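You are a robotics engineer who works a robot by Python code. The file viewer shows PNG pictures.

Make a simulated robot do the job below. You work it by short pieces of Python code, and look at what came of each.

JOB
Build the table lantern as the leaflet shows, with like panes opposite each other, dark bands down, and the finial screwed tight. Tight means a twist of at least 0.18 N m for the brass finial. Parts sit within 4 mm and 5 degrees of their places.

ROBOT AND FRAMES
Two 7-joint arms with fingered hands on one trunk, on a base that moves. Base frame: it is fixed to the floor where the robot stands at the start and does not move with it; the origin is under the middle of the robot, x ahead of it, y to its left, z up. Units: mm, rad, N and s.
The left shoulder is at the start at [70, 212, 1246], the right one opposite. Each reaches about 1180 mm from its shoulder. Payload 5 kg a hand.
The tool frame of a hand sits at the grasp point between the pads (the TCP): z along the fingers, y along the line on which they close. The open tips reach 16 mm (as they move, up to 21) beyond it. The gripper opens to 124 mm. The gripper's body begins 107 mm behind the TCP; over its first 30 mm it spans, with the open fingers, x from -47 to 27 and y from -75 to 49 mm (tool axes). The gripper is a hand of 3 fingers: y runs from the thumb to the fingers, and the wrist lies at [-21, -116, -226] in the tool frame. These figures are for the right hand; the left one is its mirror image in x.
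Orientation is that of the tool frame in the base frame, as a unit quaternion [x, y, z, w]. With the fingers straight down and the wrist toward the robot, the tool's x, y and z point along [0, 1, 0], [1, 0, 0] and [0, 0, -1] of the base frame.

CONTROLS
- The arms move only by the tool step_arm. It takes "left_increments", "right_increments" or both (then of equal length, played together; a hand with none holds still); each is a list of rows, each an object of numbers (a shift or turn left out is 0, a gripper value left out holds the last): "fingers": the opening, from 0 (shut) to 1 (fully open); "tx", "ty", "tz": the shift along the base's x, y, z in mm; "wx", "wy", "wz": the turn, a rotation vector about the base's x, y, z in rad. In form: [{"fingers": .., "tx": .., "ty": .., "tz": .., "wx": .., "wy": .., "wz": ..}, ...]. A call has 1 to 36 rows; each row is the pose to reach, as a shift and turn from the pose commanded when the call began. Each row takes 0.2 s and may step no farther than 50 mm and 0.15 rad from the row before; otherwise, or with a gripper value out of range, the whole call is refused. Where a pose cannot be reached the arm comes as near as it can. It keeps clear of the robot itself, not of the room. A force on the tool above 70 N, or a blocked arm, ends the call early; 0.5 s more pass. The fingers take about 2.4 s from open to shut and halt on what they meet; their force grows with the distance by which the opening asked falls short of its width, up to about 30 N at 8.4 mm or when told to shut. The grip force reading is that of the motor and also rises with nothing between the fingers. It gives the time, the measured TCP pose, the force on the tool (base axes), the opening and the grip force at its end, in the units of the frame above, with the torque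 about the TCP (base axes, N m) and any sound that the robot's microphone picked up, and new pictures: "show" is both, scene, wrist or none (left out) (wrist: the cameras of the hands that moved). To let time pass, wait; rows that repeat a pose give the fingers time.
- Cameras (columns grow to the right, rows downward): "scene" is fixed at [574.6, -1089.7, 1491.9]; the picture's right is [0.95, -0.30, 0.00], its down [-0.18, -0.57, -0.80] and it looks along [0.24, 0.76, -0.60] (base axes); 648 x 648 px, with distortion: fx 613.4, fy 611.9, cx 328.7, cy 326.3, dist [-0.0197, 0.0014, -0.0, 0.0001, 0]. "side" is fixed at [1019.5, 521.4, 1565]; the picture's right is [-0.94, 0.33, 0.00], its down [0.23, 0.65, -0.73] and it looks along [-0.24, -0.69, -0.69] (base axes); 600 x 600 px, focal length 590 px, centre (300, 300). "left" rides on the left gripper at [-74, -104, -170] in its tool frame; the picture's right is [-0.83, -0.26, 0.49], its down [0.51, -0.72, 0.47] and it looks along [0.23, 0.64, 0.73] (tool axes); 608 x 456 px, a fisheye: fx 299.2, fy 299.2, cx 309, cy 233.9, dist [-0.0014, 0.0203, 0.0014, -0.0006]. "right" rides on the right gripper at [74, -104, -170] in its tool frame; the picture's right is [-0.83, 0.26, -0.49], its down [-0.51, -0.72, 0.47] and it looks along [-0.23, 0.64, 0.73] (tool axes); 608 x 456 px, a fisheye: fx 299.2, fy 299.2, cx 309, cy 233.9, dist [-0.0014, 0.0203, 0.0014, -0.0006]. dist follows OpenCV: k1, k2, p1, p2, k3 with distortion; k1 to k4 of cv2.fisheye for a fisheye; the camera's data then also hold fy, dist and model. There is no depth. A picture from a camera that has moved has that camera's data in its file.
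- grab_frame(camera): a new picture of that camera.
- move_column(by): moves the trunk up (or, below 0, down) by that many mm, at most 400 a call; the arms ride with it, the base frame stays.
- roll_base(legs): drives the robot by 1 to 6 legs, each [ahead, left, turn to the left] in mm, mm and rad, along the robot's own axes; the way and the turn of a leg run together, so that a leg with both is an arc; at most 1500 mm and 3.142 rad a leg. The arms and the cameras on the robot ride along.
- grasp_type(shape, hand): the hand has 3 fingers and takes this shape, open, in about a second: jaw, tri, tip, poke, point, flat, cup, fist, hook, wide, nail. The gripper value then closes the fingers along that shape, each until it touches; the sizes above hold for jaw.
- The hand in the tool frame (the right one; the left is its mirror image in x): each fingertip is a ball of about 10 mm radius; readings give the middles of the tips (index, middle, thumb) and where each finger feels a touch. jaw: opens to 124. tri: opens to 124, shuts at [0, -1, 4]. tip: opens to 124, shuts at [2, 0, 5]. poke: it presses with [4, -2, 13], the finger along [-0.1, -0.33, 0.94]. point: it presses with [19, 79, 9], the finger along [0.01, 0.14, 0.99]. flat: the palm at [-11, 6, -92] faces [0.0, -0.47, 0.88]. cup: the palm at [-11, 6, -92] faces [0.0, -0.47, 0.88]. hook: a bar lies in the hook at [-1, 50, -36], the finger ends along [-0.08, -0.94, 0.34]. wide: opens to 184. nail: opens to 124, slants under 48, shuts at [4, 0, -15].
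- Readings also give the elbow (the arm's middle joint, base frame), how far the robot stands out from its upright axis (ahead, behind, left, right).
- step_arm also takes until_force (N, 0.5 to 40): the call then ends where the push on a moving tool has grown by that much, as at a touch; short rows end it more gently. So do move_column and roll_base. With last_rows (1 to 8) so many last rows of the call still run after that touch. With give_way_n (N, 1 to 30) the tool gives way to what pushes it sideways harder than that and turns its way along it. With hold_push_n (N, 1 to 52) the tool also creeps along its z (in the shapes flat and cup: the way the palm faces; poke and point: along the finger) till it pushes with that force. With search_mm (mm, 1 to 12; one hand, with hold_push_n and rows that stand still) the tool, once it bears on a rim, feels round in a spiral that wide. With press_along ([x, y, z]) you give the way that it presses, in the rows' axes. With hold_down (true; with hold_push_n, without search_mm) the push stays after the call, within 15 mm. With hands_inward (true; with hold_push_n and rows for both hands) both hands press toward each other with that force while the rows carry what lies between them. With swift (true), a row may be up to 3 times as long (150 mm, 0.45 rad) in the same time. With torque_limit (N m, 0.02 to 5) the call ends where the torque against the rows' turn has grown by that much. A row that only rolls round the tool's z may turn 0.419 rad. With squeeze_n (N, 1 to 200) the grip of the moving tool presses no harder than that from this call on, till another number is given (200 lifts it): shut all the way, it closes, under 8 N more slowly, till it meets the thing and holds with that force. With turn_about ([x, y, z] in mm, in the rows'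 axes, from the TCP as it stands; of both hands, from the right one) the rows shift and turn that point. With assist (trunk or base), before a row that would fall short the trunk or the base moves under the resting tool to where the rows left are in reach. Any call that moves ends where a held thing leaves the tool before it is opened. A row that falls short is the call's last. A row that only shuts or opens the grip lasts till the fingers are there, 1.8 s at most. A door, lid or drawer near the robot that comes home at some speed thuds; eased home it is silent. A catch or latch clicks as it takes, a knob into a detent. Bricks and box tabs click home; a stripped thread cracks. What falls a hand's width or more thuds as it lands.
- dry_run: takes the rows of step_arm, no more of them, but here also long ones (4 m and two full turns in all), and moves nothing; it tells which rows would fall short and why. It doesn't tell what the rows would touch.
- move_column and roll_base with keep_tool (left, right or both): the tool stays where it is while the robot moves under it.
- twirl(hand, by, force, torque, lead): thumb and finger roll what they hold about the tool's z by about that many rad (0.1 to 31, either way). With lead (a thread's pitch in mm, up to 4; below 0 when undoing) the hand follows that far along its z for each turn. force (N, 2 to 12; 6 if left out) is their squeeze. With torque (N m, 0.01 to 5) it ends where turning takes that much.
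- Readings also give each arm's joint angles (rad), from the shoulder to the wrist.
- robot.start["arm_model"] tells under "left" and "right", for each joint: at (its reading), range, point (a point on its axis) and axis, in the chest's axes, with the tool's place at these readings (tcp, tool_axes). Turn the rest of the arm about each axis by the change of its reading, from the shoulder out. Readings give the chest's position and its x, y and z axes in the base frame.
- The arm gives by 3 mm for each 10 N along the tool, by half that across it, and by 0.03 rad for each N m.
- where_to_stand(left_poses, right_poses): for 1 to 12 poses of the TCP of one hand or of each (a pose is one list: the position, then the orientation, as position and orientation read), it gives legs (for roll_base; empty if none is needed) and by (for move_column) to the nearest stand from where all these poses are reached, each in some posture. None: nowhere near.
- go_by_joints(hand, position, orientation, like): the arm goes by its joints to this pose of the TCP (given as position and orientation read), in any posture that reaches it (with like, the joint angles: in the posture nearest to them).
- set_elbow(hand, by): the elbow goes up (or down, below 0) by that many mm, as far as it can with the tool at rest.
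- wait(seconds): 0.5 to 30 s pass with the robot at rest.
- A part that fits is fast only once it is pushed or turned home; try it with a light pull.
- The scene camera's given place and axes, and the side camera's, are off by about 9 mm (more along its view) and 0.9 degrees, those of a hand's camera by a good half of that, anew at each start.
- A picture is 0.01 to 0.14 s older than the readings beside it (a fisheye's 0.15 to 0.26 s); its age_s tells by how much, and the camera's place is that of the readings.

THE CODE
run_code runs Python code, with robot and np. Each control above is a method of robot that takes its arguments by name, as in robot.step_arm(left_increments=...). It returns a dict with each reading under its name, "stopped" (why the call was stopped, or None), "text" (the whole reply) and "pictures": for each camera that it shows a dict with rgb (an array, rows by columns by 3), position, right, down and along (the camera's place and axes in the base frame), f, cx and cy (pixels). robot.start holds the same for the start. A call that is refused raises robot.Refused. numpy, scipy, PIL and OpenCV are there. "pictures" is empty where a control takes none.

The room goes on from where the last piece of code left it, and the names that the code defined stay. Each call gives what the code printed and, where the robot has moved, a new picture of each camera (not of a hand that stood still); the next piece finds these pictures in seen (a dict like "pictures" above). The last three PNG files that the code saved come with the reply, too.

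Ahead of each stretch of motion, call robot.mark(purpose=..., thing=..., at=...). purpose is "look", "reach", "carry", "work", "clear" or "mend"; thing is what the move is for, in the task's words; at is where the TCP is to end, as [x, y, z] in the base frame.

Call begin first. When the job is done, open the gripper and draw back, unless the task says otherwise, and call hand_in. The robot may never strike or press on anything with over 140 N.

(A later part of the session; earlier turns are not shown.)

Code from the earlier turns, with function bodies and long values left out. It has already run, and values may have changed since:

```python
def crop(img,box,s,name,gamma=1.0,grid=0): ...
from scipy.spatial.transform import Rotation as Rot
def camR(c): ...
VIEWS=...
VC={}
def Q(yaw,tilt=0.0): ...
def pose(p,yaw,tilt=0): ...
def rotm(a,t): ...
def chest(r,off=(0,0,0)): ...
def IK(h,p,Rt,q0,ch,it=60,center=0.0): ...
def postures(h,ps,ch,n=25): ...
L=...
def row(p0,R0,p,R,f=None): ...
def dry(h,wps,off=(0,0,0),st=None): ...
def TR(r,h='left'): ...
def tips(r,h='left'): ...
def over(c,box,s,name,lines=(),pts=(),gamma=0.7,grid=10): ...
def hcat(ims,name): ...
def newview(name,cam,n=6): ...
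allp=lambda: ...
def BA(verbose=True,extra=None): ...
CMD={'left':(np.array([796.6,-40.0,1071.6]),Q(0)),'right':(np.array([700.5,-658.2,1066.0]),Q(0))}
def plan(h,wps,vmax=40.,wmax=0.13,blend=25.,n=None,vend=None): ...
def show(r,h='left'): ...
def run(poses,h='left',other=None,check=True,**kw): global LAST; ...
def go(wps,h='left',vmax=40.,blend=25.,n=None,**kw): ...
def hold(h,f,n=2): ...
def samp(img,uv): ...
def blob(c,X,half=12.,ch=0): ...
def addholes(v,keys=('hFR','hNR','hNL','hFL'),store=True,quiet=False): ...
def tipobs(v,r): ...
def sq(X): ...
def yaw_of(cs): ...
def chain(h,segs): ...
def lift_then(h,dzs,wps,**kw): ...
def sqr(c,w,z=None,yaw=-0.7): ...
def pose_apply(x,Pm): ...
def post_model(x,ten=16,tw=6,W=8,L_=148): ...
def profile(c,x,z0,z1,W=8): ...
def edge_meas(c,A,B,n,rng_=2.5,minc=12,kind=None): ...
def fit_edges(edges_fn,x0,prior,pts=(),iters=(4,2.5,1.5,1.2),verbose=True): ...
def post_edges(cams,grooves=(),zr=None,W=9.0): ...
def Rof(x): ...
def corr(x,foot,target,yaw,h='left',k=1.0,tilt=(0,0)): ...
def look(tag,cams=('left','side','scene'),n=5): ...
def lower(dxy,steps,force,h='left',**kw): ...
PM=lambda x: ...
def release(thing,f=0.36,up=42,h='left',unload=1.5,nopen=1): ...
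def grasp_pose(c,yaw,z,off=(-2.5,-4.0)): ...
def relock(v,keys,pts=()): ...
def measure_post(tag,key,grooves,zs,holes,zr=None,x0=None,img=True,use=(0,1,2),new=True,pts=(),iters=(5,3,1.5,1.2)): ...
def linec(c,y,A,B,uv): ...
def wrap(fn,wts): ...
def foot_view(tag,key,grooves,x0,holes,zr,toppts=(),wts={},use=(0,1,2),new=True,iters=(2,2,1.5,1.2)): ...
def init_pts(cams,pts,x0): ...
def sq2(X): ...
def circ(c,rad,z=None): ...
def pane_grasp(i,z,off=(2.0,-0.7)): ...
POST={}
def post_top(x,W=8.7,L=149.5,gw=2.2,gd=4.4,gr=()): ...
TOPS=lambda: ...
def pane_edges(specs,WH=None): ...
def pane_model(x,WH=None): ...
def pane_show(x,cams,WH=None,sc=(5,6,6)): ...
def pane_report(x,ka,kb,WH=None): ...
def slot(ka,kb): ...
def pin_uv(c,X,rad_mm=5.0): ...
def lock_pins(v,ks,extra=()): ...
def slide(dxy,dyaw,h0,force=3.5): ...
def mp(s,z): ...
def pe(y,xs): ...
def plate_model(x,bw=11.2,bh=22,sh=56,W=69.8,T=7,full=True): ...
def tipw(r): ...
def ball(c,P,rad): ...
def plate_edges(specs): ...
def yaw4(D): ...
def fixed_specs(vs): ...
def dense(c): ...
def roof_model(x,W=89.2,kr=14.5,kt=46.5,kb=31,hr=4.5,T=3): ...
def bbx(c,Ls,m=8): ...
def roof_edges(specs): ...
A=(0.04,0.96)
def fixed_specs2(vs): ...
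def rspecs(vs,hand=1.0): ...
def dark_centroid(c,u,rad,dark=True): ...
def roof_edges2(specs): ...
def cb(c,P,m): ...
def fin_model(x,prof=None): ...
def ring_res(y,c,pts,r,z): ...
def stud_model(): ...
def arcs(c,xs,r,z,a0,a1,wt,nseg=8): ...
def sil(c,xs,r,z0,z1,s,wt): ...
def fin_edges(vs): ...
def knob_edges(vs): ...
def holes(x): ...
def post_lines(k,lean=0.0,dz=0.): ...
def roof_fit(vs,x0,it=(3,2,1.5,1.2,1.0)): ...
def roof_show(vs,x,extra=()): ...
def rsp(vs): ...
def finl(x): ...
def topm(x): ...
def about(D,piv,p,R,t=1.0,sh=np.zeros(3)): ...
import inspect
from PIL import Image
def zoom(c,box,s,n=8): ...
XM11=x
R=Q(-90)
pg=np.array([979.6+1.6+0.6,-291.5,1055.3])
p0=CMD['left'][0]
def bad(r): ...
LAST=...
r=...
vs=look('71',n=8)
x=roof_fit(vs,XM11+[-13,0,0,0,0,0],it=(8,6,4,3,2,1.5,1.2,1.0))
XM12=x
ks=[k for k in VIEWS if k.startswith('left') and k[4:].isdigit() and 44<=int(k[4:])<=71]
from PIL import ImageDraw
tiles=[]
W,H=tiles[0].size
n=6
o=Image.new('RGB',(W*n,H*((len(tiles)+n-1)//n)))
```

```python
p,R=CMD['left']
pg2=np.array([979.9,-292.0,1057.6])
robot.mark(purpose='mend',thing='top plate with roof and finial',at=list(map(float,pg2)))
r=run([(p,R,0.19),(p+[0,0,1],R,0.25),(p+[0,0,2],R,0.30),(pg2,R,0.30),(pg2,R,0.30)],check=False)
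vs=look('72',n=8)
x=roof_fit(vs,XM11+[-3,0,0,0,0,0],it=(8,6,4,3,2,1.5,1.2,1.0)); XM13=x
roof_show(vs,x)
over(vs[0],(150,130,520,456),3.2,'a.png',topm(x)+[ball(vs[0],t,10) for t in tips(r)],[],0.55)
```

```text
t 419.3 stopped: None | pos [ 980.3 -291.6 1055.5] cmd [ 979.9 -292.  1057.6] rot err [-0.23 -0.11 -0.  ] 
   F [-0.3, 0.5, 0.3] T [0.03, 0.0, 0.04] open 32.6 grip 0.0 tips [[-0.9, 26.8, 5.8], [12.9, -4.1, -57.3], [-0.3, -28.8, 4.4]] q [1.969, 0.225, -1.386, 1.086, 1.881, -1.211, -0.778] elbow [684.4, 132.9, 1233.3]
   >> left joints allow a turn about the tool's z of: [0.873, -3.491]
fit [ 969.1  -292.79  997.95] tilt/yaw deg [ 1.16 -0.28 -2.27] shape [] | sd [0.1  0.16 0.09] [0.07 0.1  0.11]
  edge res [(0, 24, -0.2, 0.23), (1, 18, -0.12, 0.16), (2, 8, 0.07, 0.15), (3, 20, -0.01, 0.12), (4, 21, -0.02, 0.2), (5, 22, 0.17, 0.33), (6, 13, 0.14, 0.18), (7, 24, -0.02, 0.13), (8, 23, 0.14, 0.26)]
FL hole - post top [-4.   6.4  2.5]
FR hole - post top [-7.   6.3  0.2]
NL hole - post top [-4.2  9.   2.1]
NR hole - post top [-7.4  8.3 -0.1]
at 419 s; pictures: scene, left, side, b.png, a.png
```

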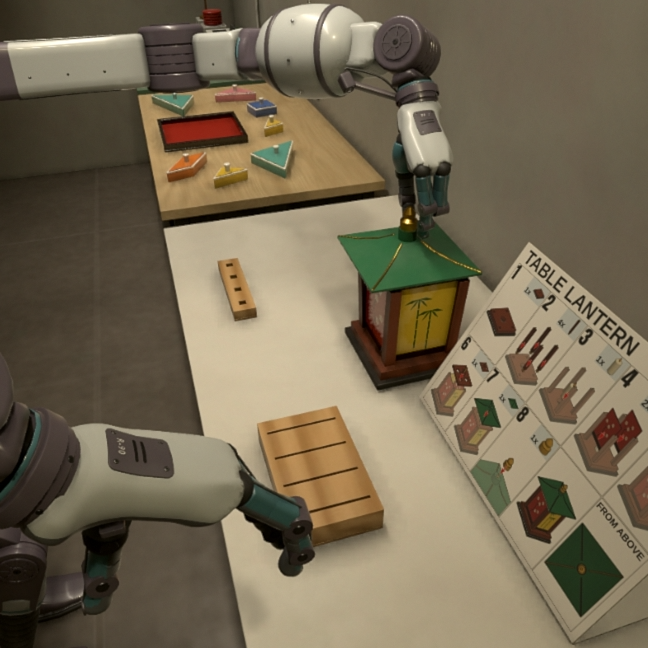

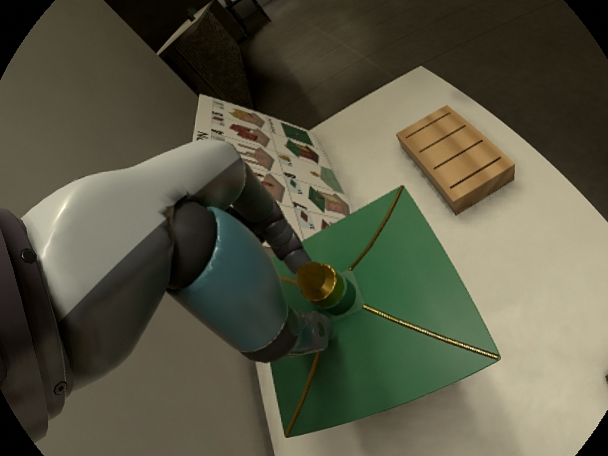

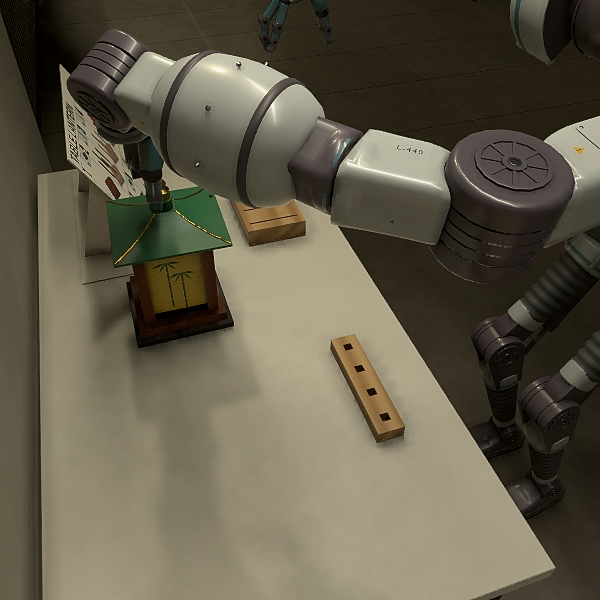

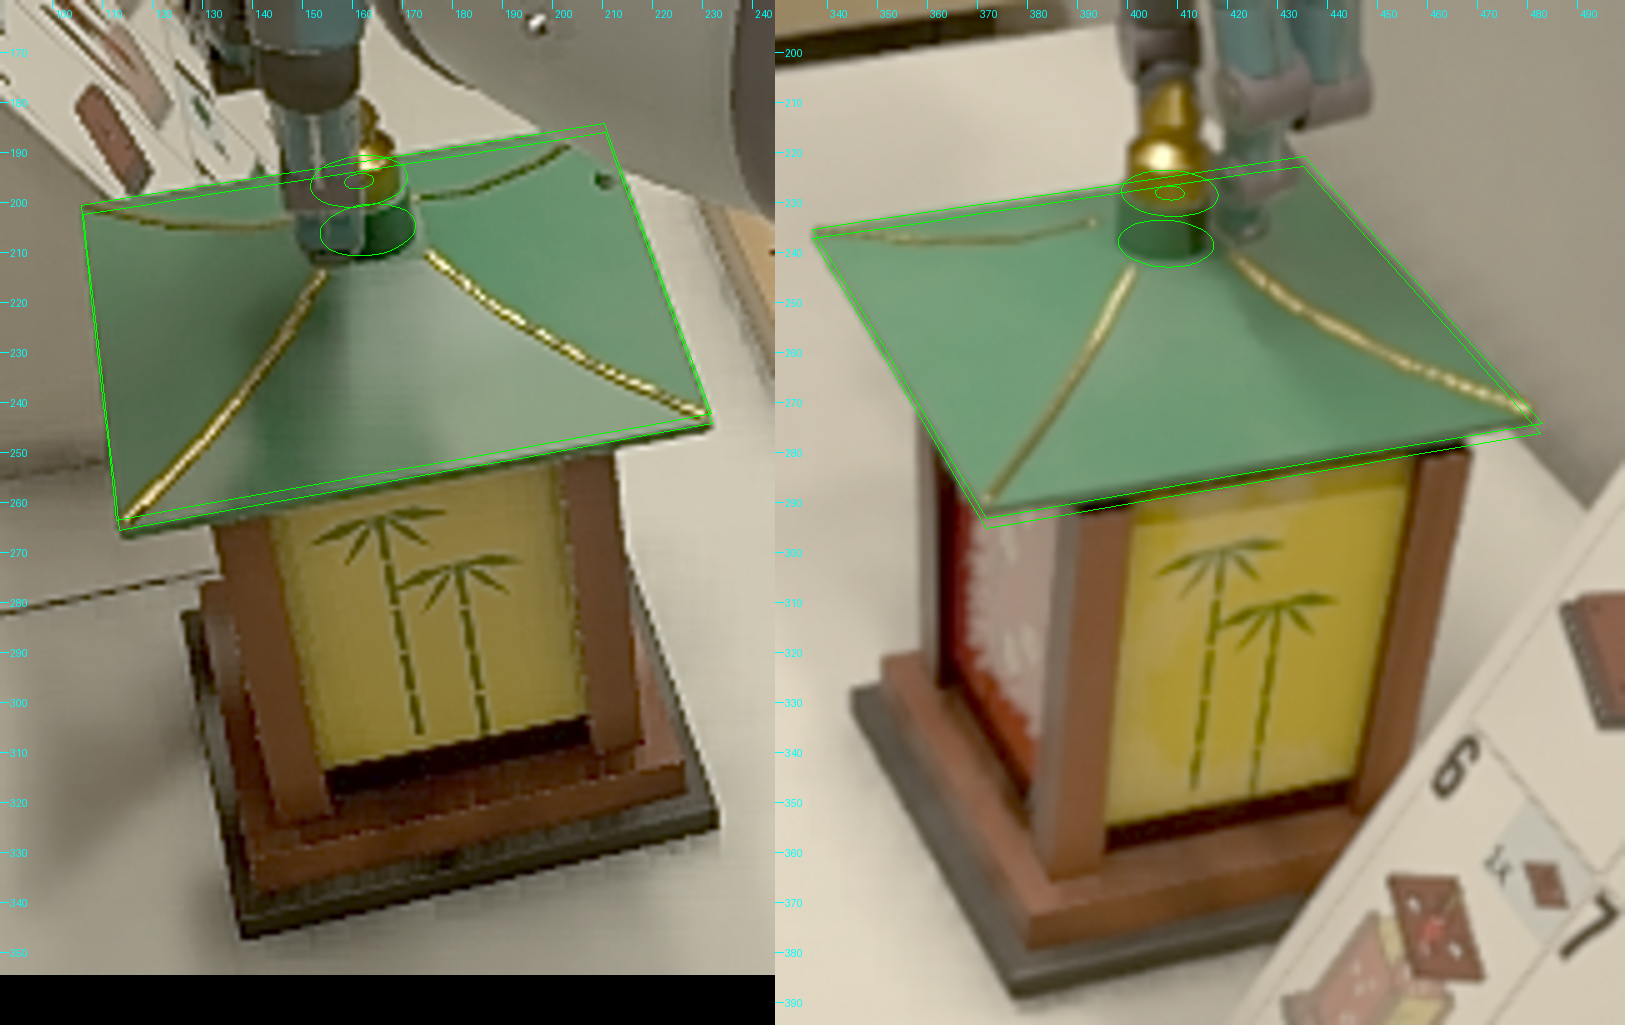

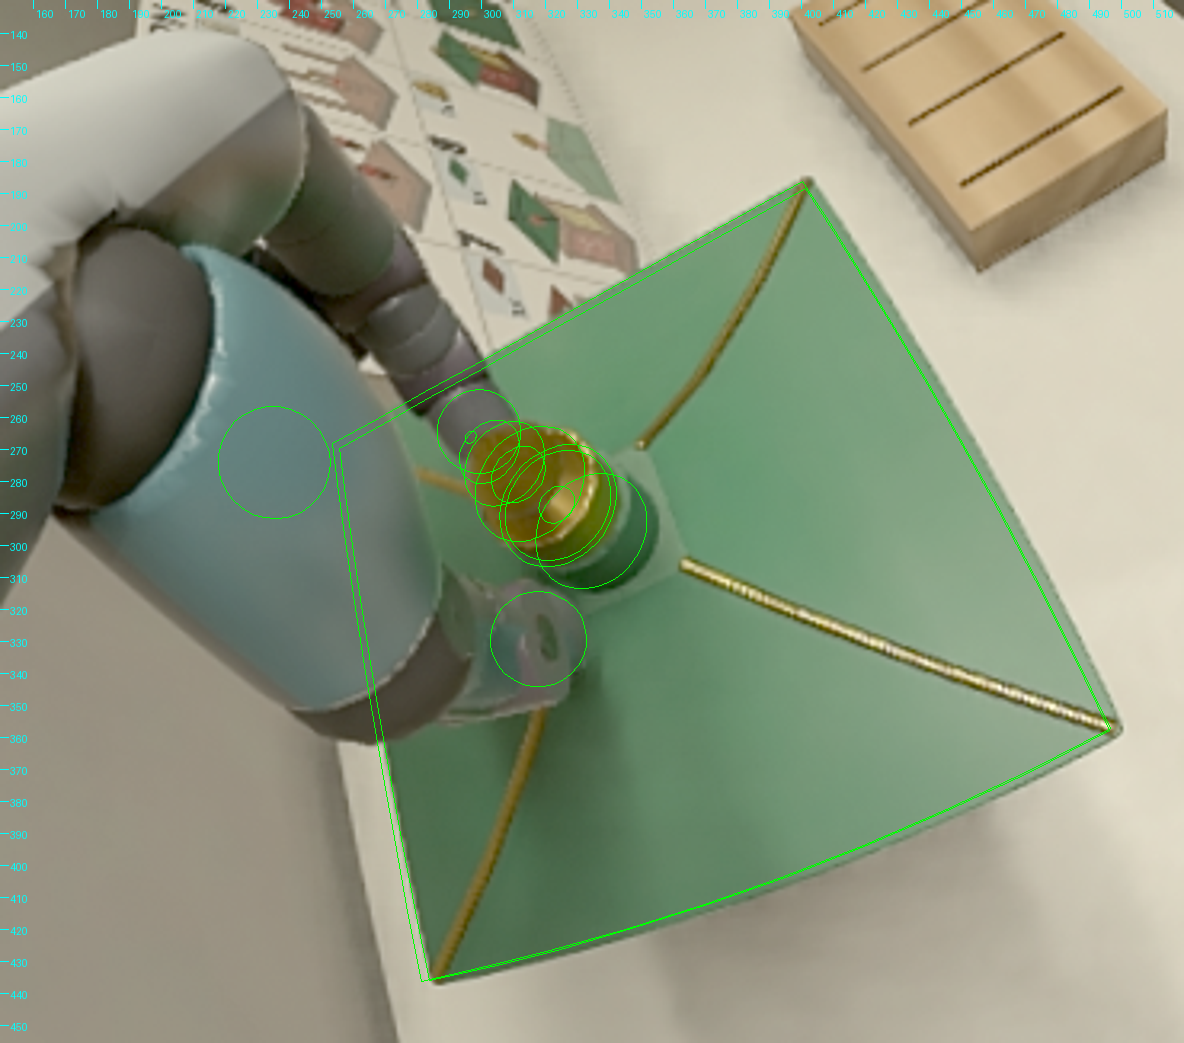

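```python
x=roof_fit(vs,np.r_[968.5,-290.3,998,0,0,np.radians(-2.0)],it=(2,1.5,1.2,1.0)); XM13=x
roof_show(vs,x)
# constant camera->tool transform
pT,RT_=TR(LAST); pic=VIEWS['left72'][1]
Rc=camR(pic)
C2T=(RT_.inv().apply(pic['position']-pT), Rc@RT_.as_matrix()); print(C2T[0])
def tool_of(k):
    pic=VIEWS[k][1]; Rt=Rot.from_matrix(camR(pic).T@C2T[1]); return pic['position']-Rt.apply(C2T[0]),Rt
def hand_roof(k,x0,sides,verbose=False,prior=(8,8,.3,.002,.002,.05)):
    return fit_edges(roof_edges([(VC[k],sides,1.0)]),x0,prior,iters=(5,3,2,1.5,1.2),verbose=verbose)
S90={'N':A,'L':(0.1,0.96),'R':(0.04,0.5),'F':(0.7,0.96)}
def in_tool(k,x,h=52.8):
    p,R=tool_of(k); return R.inv().apply(pose_apply(x,np.array([[0,0,h]]))[0]-p)
for k,x0 in (('left70',XM11),('left71',XM12),('left72',XM13)):
    xh=hand_roof(k,x0,S90,True); print(k,'collar centre in tool: hand cam',in_tool(k,xh),'fixed cams',in_tool(k,x0),'tool',tool_of(k)[0])
v53=[VC[c+'53'] for c in ('left','side','scene')]
x53=roof_fit(v53,np.r_[974.5,-300.2,997.1,0,0,np.radians(-1)])
S10={'R':A,'N':(0.04,0.9),'F':(0.04,0.5),'L':(0.04,0.3)}
for k in ('left52','left53','left54'):
    xh=hand_roof(k,x53,S10,True); print(k,'collar centre in tool: hand cam',in_tool(k,xh),'fixed cams',in_tool(k,x53),'tool',tool_of(k)[0])
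```

```text
fit [ 969.21 -290.08  997.93] tilt/yaw deg [ 0.08 -0.04 -2.39] shape [] | sd [0.1  0.15 0.09] [0.06 0.09 0.1 ]
  edge res [(0, 24, -0.26, 0.22), (1, 24, -0.1, 0.32), (2, 8, 0.15, 0.14), (3, 20, 0.06, 0.09), (4, 21, -0.07, 0.19), (5, 21, 0.09, 0.26), (6, 17, 0.13, 0.24), (7, 24, -0.03, 0.12), (8, 23, 0.11, 0.11)]
FL hole - post top [-3.9  8.7  1.2]
FR hole - post top [-7.1  8.6  1. ]
NL hole - post top [-4.  11.5  1.2]
NR hole - post top [-7.5 10.9  1.1]
[ -73.96 -103.41 -171.66]
fit [ 978.49 -290.11  997.87] tilt/yaw deg [0.02 0.06 1.48] shape [] | sd [0.08 0.08 0.12] [0.1  0.12 0.07]
  edge res [(0, 24, -0.04, 0.17), (1, 24, -0.05, 0.15), (2, 22, 0.02, 0.18), (3, 24, -0.0, 0.13)]
left70 collar centre in tool: hand cam [-6.49 -2.74 12.33] fixed cams [-5.3  -2.1  12.33] tool [ 984.99 -292.82 1063.03]
fit [ 964.15 -290.4   999.09] tilt/yaw deg [ 0.24  0.08 -2.  ] shape [] | sd [0.07 0.08 0.12] [0.08 0.1  0.06]
  edge res [(0, 24, -0.02, 0.13), (1, 24, 0.03, 0.22), (2, 22, -0.04, 0.13), (3, 24, 0.0, 0.14)]
left71 collar centre in tool: hand cam [-18.38  -0.58   1.07] fixed cams [-16.48  -0.85   2.04] tool [ 982.6  -291.21 1052.98]
fit [ 966.35 -290.4   999.69] tilt/yaw deg [ 0.05 -0.04 -2.36] shape [] | sd [0.07 0.08 0.12] [0.09 0.1  0.06]
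  edge res [(0, 24, 0.01, 0.11), (1, 24, -0.02, 0.18), (2, 24, -0.01, 0.28), (3, 24, -0.01, 0.14)]
left72 collar centre in tool: hand cam [-14.    -1.18   2.97] fixed cams [-11.13  -1.46   4.75] tool [ 980.3 -291.6 1055.5]
fit [ 975.25 -299.42  997.02] tilt/yaw deg [ 0.02  0.03 -1.72] shape [] | sd [0.09 0.13 0.08] [0.06 0.07 0.09]
  edge res [(0, 22, -0.18, 0.29), (1, 24, -0.01, 0.37), (2, 24, 0.01, 0.11), (3, 24, 0.02, 0.06), (4, 21, -0.02, 0.42), (5, 22, 0.02, 0.28), (6, 19, 0.06, 0.32), (7, 24, -0.01, 0.09), (8, 23, 0.05, 0.15)]
FL hole - post top [1.5 0.  0.2]
FR hole - post top [-0.4 -0.1  0.1]
NL hole - post top [1.3 1.5 0.3]
NR hole - post top [-0.8  0.9  0.4]
fit [ 974.14 -301.58  998.61] tilt/yaw deg [ 0.18  0.41 -1.18] shape [] | sd [0.13 0.12 0.17] [0.24 0.18 0.09]
  edge res [(0, 23, -0.1, 0.34), (1, 24, -0.01, 0.61), (2, 23, 0.03, 0.09), (3, 24, 0.05, 0.09)]
left52 collar centre in tool: hand cam [-1.69  1.84 12.6 ] fixed cams [ 0.71  2.19 14.2 ] tool [ 972.98 -299.85 1064.02]
fit [ 974.9  -299.95  997.06] tilt/yaw deg [ 0.12  0.42 -1.58] shape [] | sd [0.13 0.12 0.15] [0.18 0.17 0.11]
  edge res [(0, 23, -0.03, 0.52), (1, 24, -0.01, 0.63), (2, 22, 0.04, 0.06), (3, 24, 0.01, 0.07)]
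left53 collar centre in tool: hand cam [-0.82  2.25  4.9 ] fixed cams [-0.22  2.13  4.93] tool [ 973.21 -298.88 1054.76]
fit [ 974.44 -298.55  997.92] tilt/yaw deg [ 0.09  0.17 -1.44] shape [] | sd [0.12 0.1  0.15] [0.14 0.13 0.08]
  edge res [(0, 23, -0.07, 0.52), (1, 22, 0.07, 0.66), (2, 22, 0.02, 0.04), (3, 24, 0.04, 0.09)]
left54 collar centre in tool: hand cam [-0.03  1.91  6.04] fixed cams [-0.72  2.71  6.93] tool [ 972.72 -298.3  1056.76]
at 419 s; pictures: b.png
```

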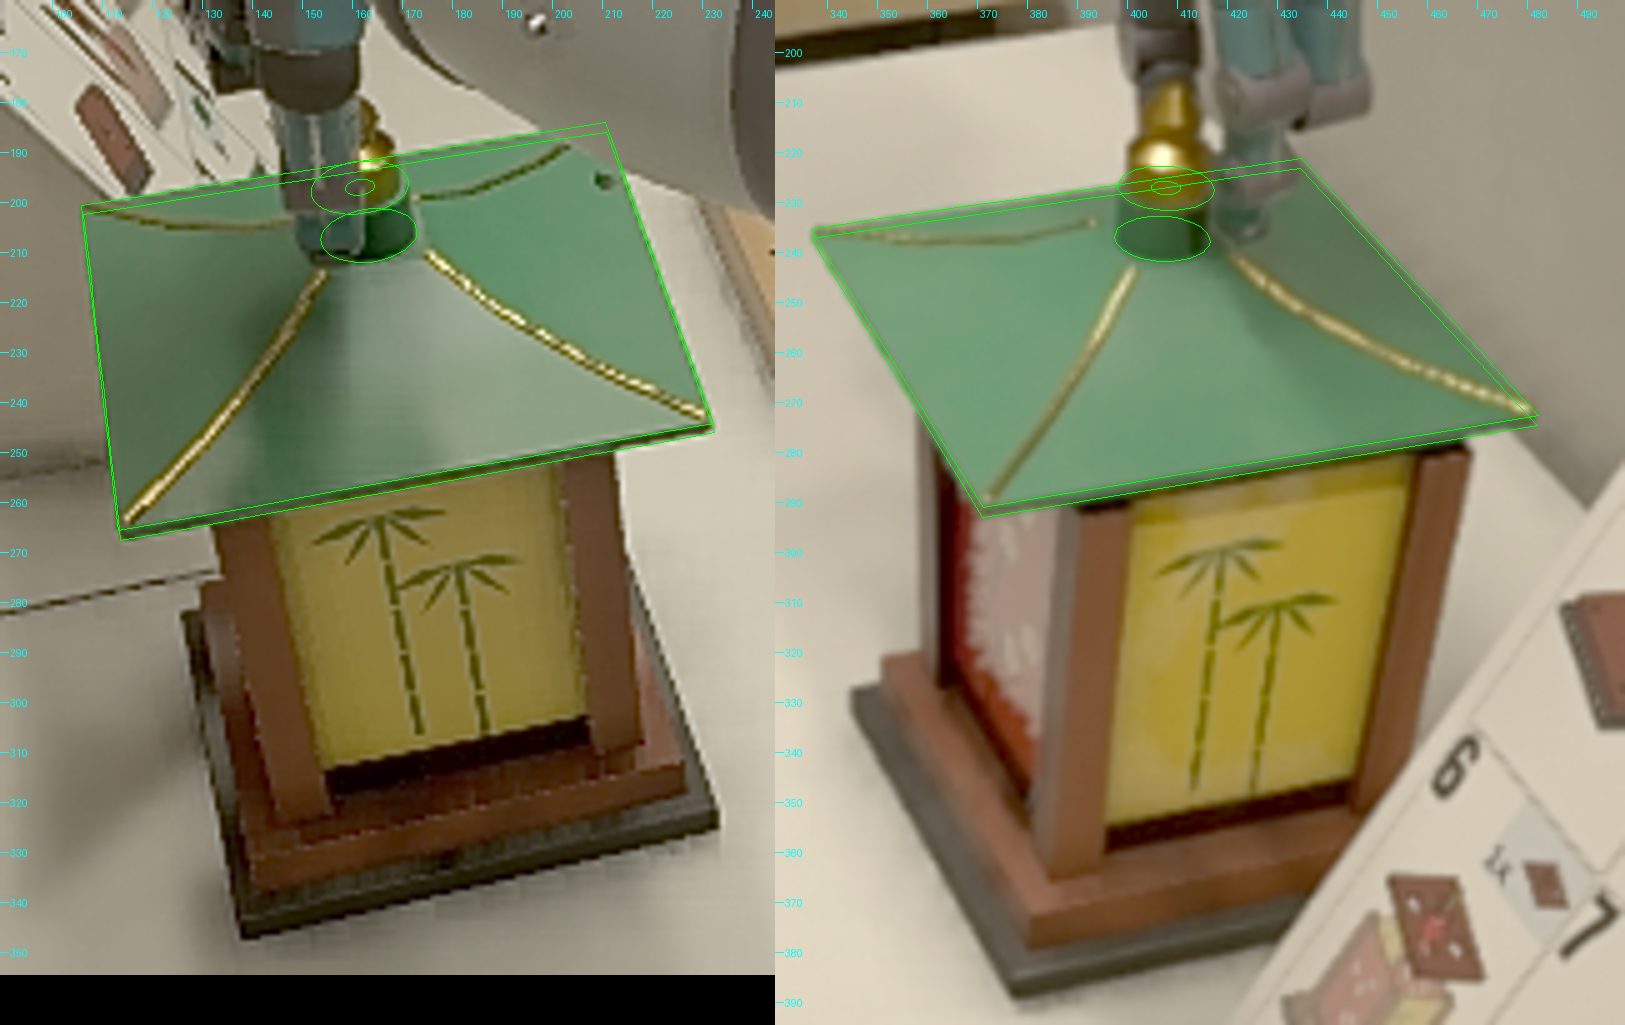

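```python
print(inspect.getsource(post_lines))
L=sum([post_lines(k,(0,0),0) for k in POST],[])
def two(vs,L,name):
    hcat([over(vs[1],(120,235,245,355),6.5,None,L,[],0.5),over(vs[2],(340,255,480,395),5.6,None,L,[],0.5)],name)
two(vs,L,'a.png')
two([None,VC['side53'],VC['scene53']],L,'b.png')
```

```text
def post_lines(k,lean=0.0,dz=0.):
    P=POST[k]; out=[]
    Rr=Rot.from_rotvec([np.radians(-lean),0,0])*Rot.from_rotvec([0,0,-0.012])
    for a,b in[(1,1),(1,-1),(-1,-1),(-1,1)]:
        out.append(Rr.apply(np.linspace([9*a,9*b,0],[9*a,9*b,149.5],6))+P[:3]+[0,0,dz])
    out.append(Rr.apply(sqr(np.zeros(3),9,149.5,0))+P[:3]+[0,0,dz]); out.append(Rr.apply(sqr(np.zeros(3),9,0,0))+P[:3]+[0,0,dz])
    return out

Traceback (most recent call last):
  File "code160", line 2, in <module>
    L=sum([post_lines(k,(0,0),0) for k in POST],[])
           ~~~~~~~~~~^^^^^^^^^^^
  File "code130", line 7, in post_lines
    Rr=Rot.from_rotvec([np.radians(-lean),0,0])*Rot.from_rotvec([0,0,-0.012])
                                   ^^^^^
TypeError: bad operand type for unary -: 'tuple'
at 419 s; pictures: none, as the robot has not moved
```

```python
L=sum([post_lines(k,0,0) for k in POST],[])
def two(vs,L,name):
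    hcat([over(vs[1],(120,235,245,355),6.5,None,L,[],0.5),over(vs[2],(340,255,480,395),5.6,None,L,[],0.5)],name)
two(vs,L,'a.png')
two([None,VC['side53'],VC['scene53']],L,'b.png')
```

```text
at 419 s; pictures: a.png, b.png
```

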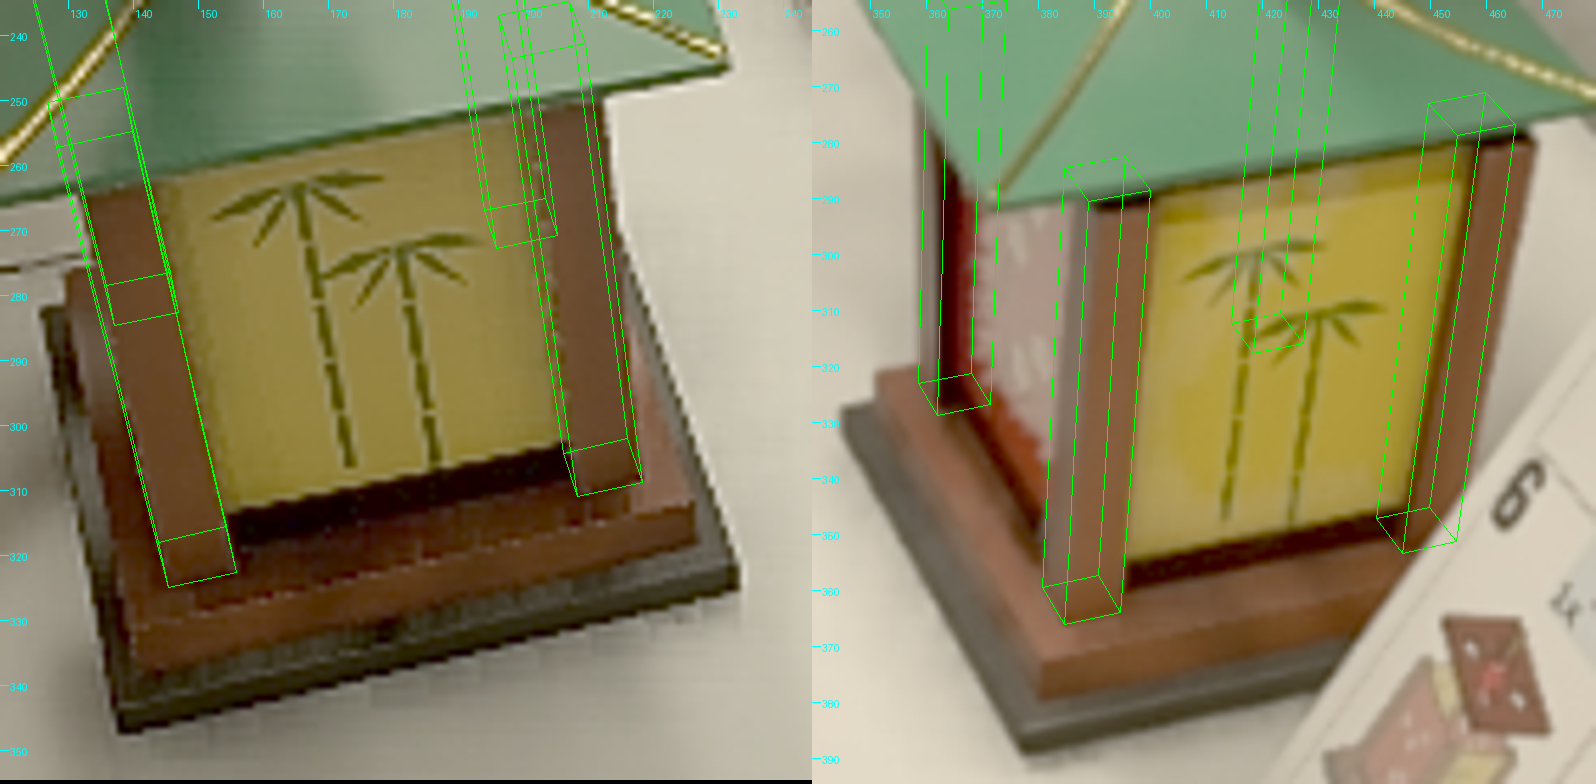

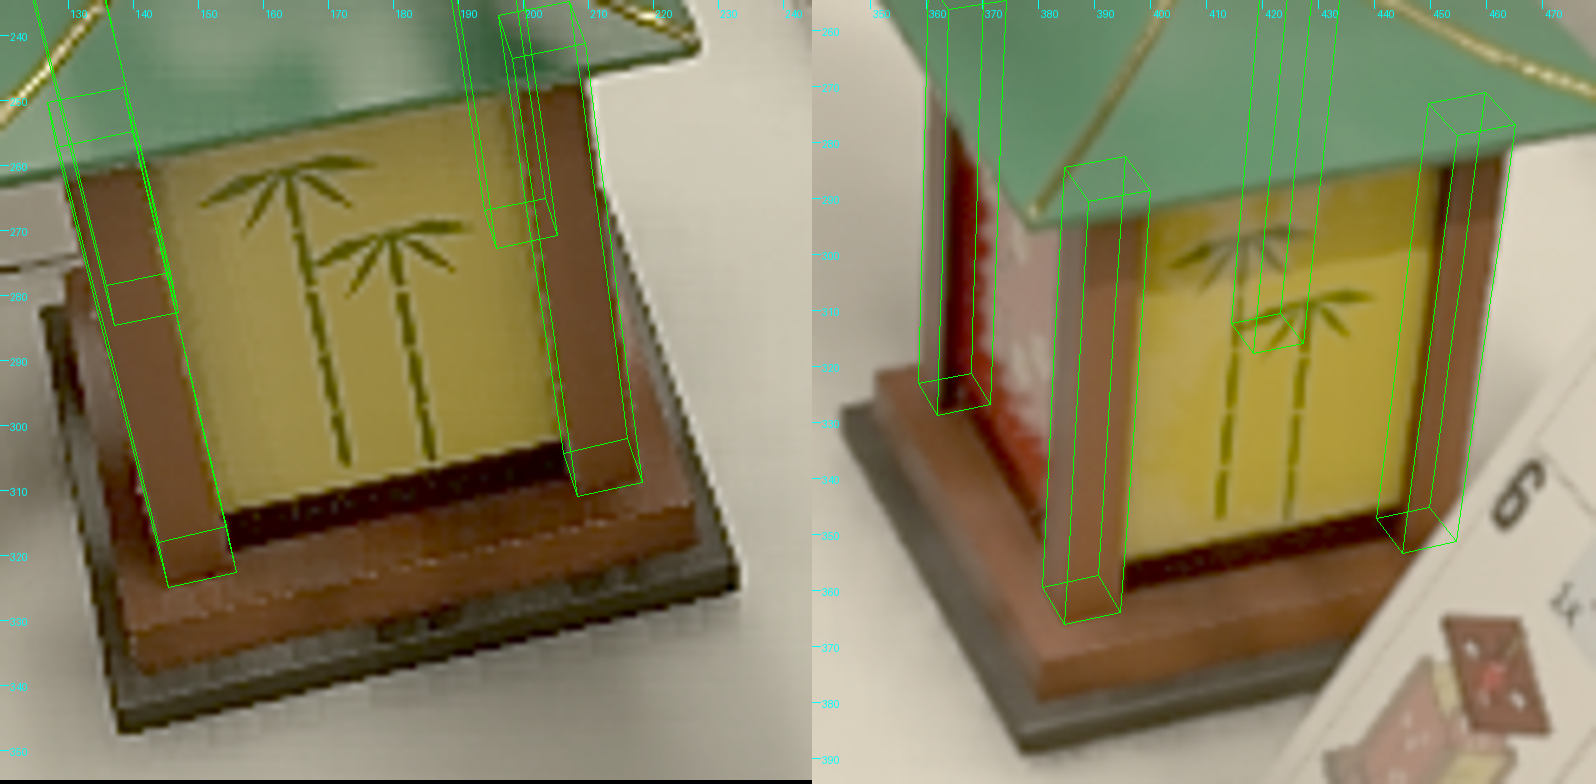

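```python
p,R=CMD['left']
pg3=p+np.array([-12.6,1.2,1.0])
robot.mark(purpose='mend',thing='top plate with roof and finial',at=list(map(float,pg3)))
r=run([(p+(pg3-p)*t,R,0.30) for t in (0.3,0.75,1.0)],check=False)
def rel(tag,x0):
    vs=look(tag,n=6)
    x=roof_fit(vs,x0,it=(2,1.5,1.2,1.0))
    xh=hand_roof('left'+tag,x,S90,True,prior=(8,8,3,.002,.002,.05))
    print('collar centre in tool: hand cam',in_tool('left'+tag,xh),'fixed cams',in_tool('left'+tag,x))
    return vs,x,xh
vs,XM14,xh=rel('73',XM13)
def handcrop(k,extra=()):
    return over(VC[k],(255,230,365,350),7,None,list(extra),[],0.55)
hcat([handcrop('left73',[ball(vs[0],t,10) for t in tips(r)]),handcrop('left53')],'a.png')
```

```text
t 420.4 stopped: None | pos [ 968.8 -289.4 1056.9] cmd [ 967.3 -290.8 1058.6] rot err [-0.23 -0.11 -0.  ] 
   F [-0.3, -0.1, -0.3] T [0.05, 0.04, -0.03] open 32.7 grip 0.0 tips [[-0.7, 27.9, 6.1], [12.9, -4.1, -57.3], [-0.3, -28.8, 4.4]] q [1.977, 0.253, -1.407, 1.147, 1.888, -1.19, -0.745] elbow [685.3, 142.4, 1232.9]
   >> left joints allow a turn about the tool's z of: [1.047, -3.491]
fit [ 970.27 -290.33  997.97] tilt/yaw deg [-0.04  0.13 -2.35] shape [] | sd [0.1  0.13 0.08] [0.06 0.07 0.09]
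  edge res [(0, 21, -0.3, 0.35), (1, 22, -0.02, 0.29), (2, 22, 0.02, 0.19), (3, 23, 0.04, 0.09), (4, 20, 0.01, 0.16), (5, 20, 0.13, 0.28), (6, 21, 0.07, 0.22), (7, 24, 0.0, 0.1), (8, 23, 0.07, 0.1)]
FL hole - post top [-2.9  8.5  1. ]
FR hole - post top [-6.   8.4  1. ]
NL hole - post top [-3.  11.2  1.2]
NR hole - post top [-6.4 10.6  1.5]
fit [ 968.71 -290.99  998.72] tilt/yaw deg [-0.11  0.16 -2.51] shape [] | sd [0.07 0.09 0.13] [0.11 0.1  0.06]
  edge res [(0, 24, -0.02, 0.14), (1, 24, -0.01, 0.25), (2, 22, -0.0, 0.32), (3, 24, 0.03, 0.15)]
collar centre in tool: hand cam [0.51 0.59 3.86] fixed cams [ 2.05 -0.01  4.61]
at 420 s; pictures: scene, left, side, a.png
```

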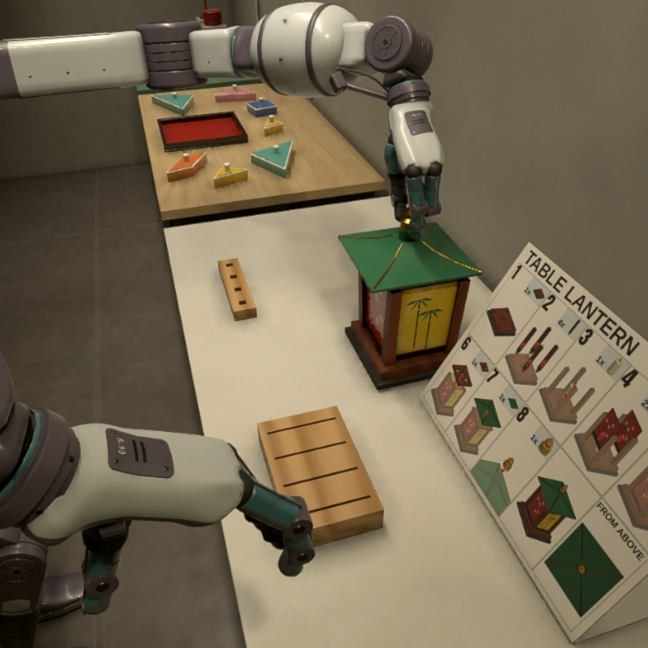

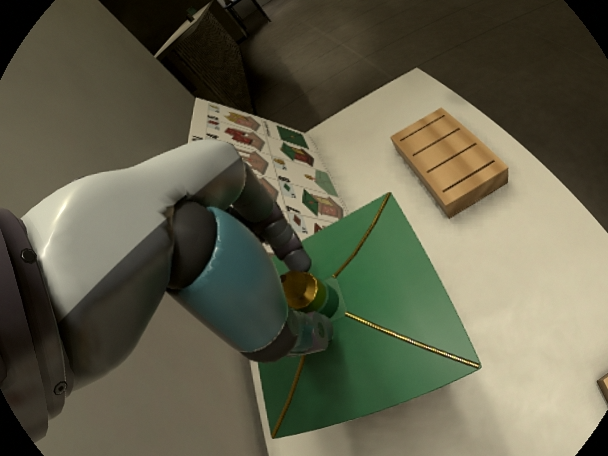

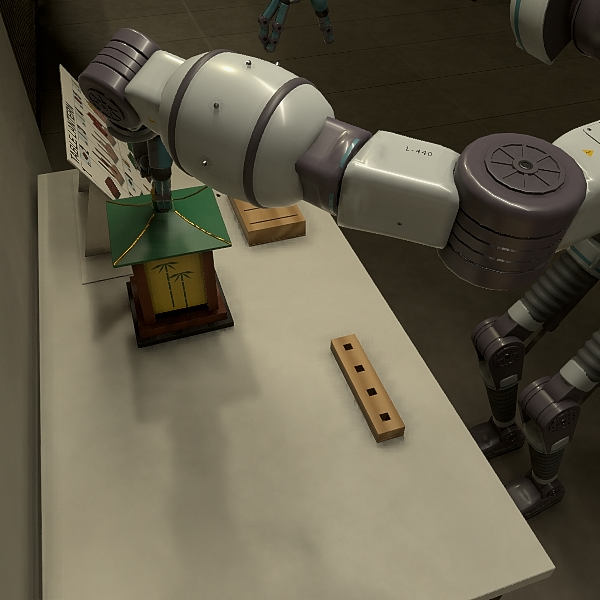

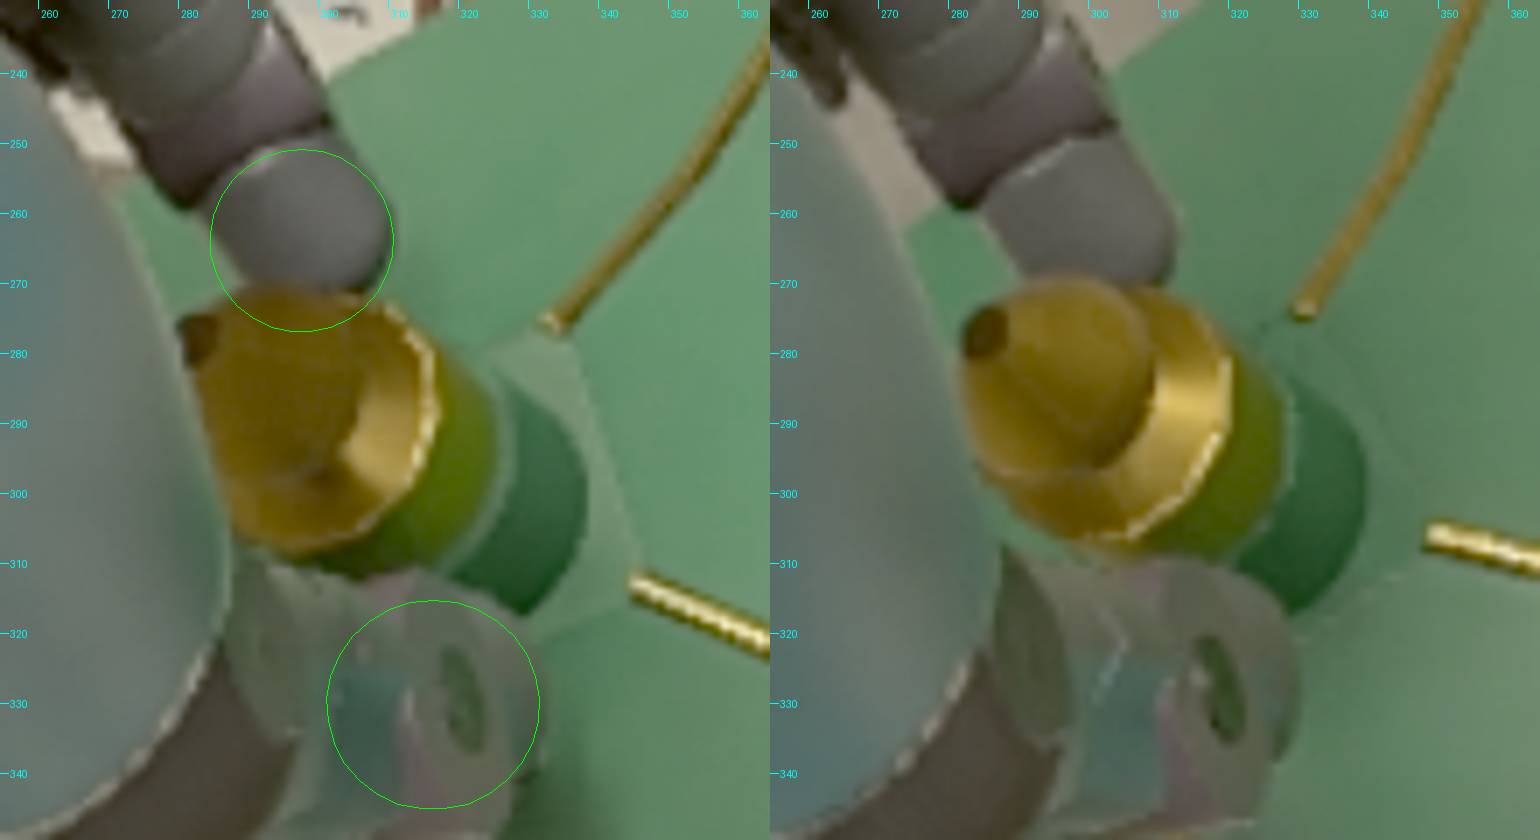

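```python
p,R=CMD['left']
pg4=p+np.array([2.3,0.0,0.3])
r=run([(pg4,R,0.30)]*2,check=False)
vs,XM15,xh=rel('74',XM14)
e=in_tool('left74',xh)[0]+0.95
print('off',e)
if abs(e)<0.7:
    r=run([(pg4,R,0.17)]*3,squeeze_n=6,check=False)
    vs,XM15,xh=rel('75',XM15)
    r=robot.wait(seconds=0.5); LAST=r; show(r)
    hcat([handcrop('left74'),handcrop('left75')],'a.png')
```

```text
t 421.0 stopped: None | pos [ 969.2 -289.3 1057.5] cmd [ 969.6 -290.8 1058.9] rot err [-0.23 -0.11 -0.  ] 
   F [-0.9, 0.3, -0.3] T [0.01, -0.01, 0.04] open 32.7 grip 0.0 tips [[-0.7, 27.9, 6.1], [12.9, -4.1, -57.3], [-0.3, -28.8, 4.4]] q [1.977, 0.25, -1.403, 1.136, 1.89, -1.196, -0.75] elbow [683.5, 142.5, 1233.5]
   >> left joints allow a turn about the tool's z of: [1.047, -3.491]
fit [ 970.28 -290.31  997.96] tilt/yaw deg [-0.03  0.11 -2.35] shape [] | sd [0.1  0.13 0.08] [0.06 0.07 0.09]
  edge res [(0, 21, -0.3, 0.35), (1, 22, -0.04, 0.29), (2, 20, 0.05, 0.12), (3, 23, 0.04, 0.1), (4, 20, -0.0, 0.16), (5, 20, 0.12, 0.28), (6, 21, 0.04, 0.22), (7, 24, 0.0, 0.1), (8, 23, 0.09, 0.1)]
FL hole - post top [-2.9  8.5  1. ]
FR hole - post top [-6.   8.4  1. ]
NL hole - post top [-3.  11.2  1.2]
NR hole - post top [-6.4 10.6  1.4]
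fit [ 969.95 -290.67 1000.34] tilt/yaw deg [-0.05  0.11 -2.54] shape [] | sd [0.07 0.08 0.13] [0.09 0.09 0.06]
  edge res [(0, 24, -0.04, 0.17), (1, 24, -0.05, 0.19), (2, 22, -0.0, 0.25), (3, 24, 0.02, 0.15)]
collar centre in tool: hand cam [-0.34  1.06  4.59] fixed cams [-0.    0.71  6.97]
off 0.6139387582550077
t 422.3 stopped: None | pos [ 969.3 -289.5 1057.4] cmd [ 969.6 -290.8 1058.9] rot err [-0.23 -0.11 -0.  ] 
   F [-0.3, -0.7, 0.0] T [0.03, -0.01, 0.01] open 22.4 grip 4.0 tips [[-2.5, 19.8, 5.1], [12.5, -4.2, -64.6], [-0.3, -24.0, 2.6]] q [1.977, 0.25, -1.403, 1.136, 1.89, -1.194, -0.75] elbow [683.5, 142.5, 1233.5]
   >> left_mean force: [0.13, -0.4, 0.28]
   >> left_touch: [[-0.1, 12.9, 4.9], -, [-1.0, -15.0, 3.9]]
   >> left joints allow a turn about the tool's z of: [1.047, -3.491]
fit [ 970.72 -289.28  997.87] tilt/yaw deg [ 0.01  0.08 -2.04] shape [] | sd [0.09 0.16 0.09] [0.06 0.07 0.09]
  edge res [(0, 22, -0.27, 0.36), (1, 15, 0.0, 0.11), (2, 24, -0.04, 0.29), (3, 23, 0.07, 0.05), (4, 23, 0.02, 0.46), (5, 21, 0.12, 0.2), (6, 14, -0.04, 0.63), (7, 24, 0.04, 0.1), (8, 24, 0.03, 0.2)]
FL hole - post top [-2.7  9.9  1. ]
FR hole - post top [-5.2  9.7  0.9]
NL hole - post top [-2.9 12.   1.2]
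NR hole - post top [-5.7 11.3  1.3]
fit [ 969.96 -288.99  999.5 ] tilt/yaw deg [ 0.01  0.06 -1.97] shape [] | sd [0.07 0.07 0.12] [0.09 0.1  0.06]
  edge res [(0, 24, -0.01, 0.13), (1, 24, 0.01, 0.16), (2, 23, 0.0, 0.26), (3, 24, 0.02, 0.13)]
collar centre in tool: hand cam [-0.45 -0.77  5.17] fixed cams [ 0.31 -0.48  6.8 ]
t 422.8 stopped: None | pos [ 969.3 -289.6 1057.3] cmd [ 969.6 -290.8 1058.9] rot err [-0.34 -0.11 -0.  ] 
   F [0.7, -0.7, 0.2] T [0.02, -0.01, -0.03] open 22.4 grip 4.6 tips [[-2.5, 19.8, 5.1], [12.6, -4.1, -65.8], [-0.3, -24.0, 2.6]] q [1.977, 0.25, -1.403, 1.136, 1.89, -1.194, -0.752] elbow [683.5, 142.5, 1233.5]
   >> left_mean force: [0.31, -0.55, 0.18]
   >> left_touch: [[0.1, 13.1, 4.7], -, [-0.2, -15.0, 3.0]]
at 423 s; pictures: scene, left, side, a.png
```

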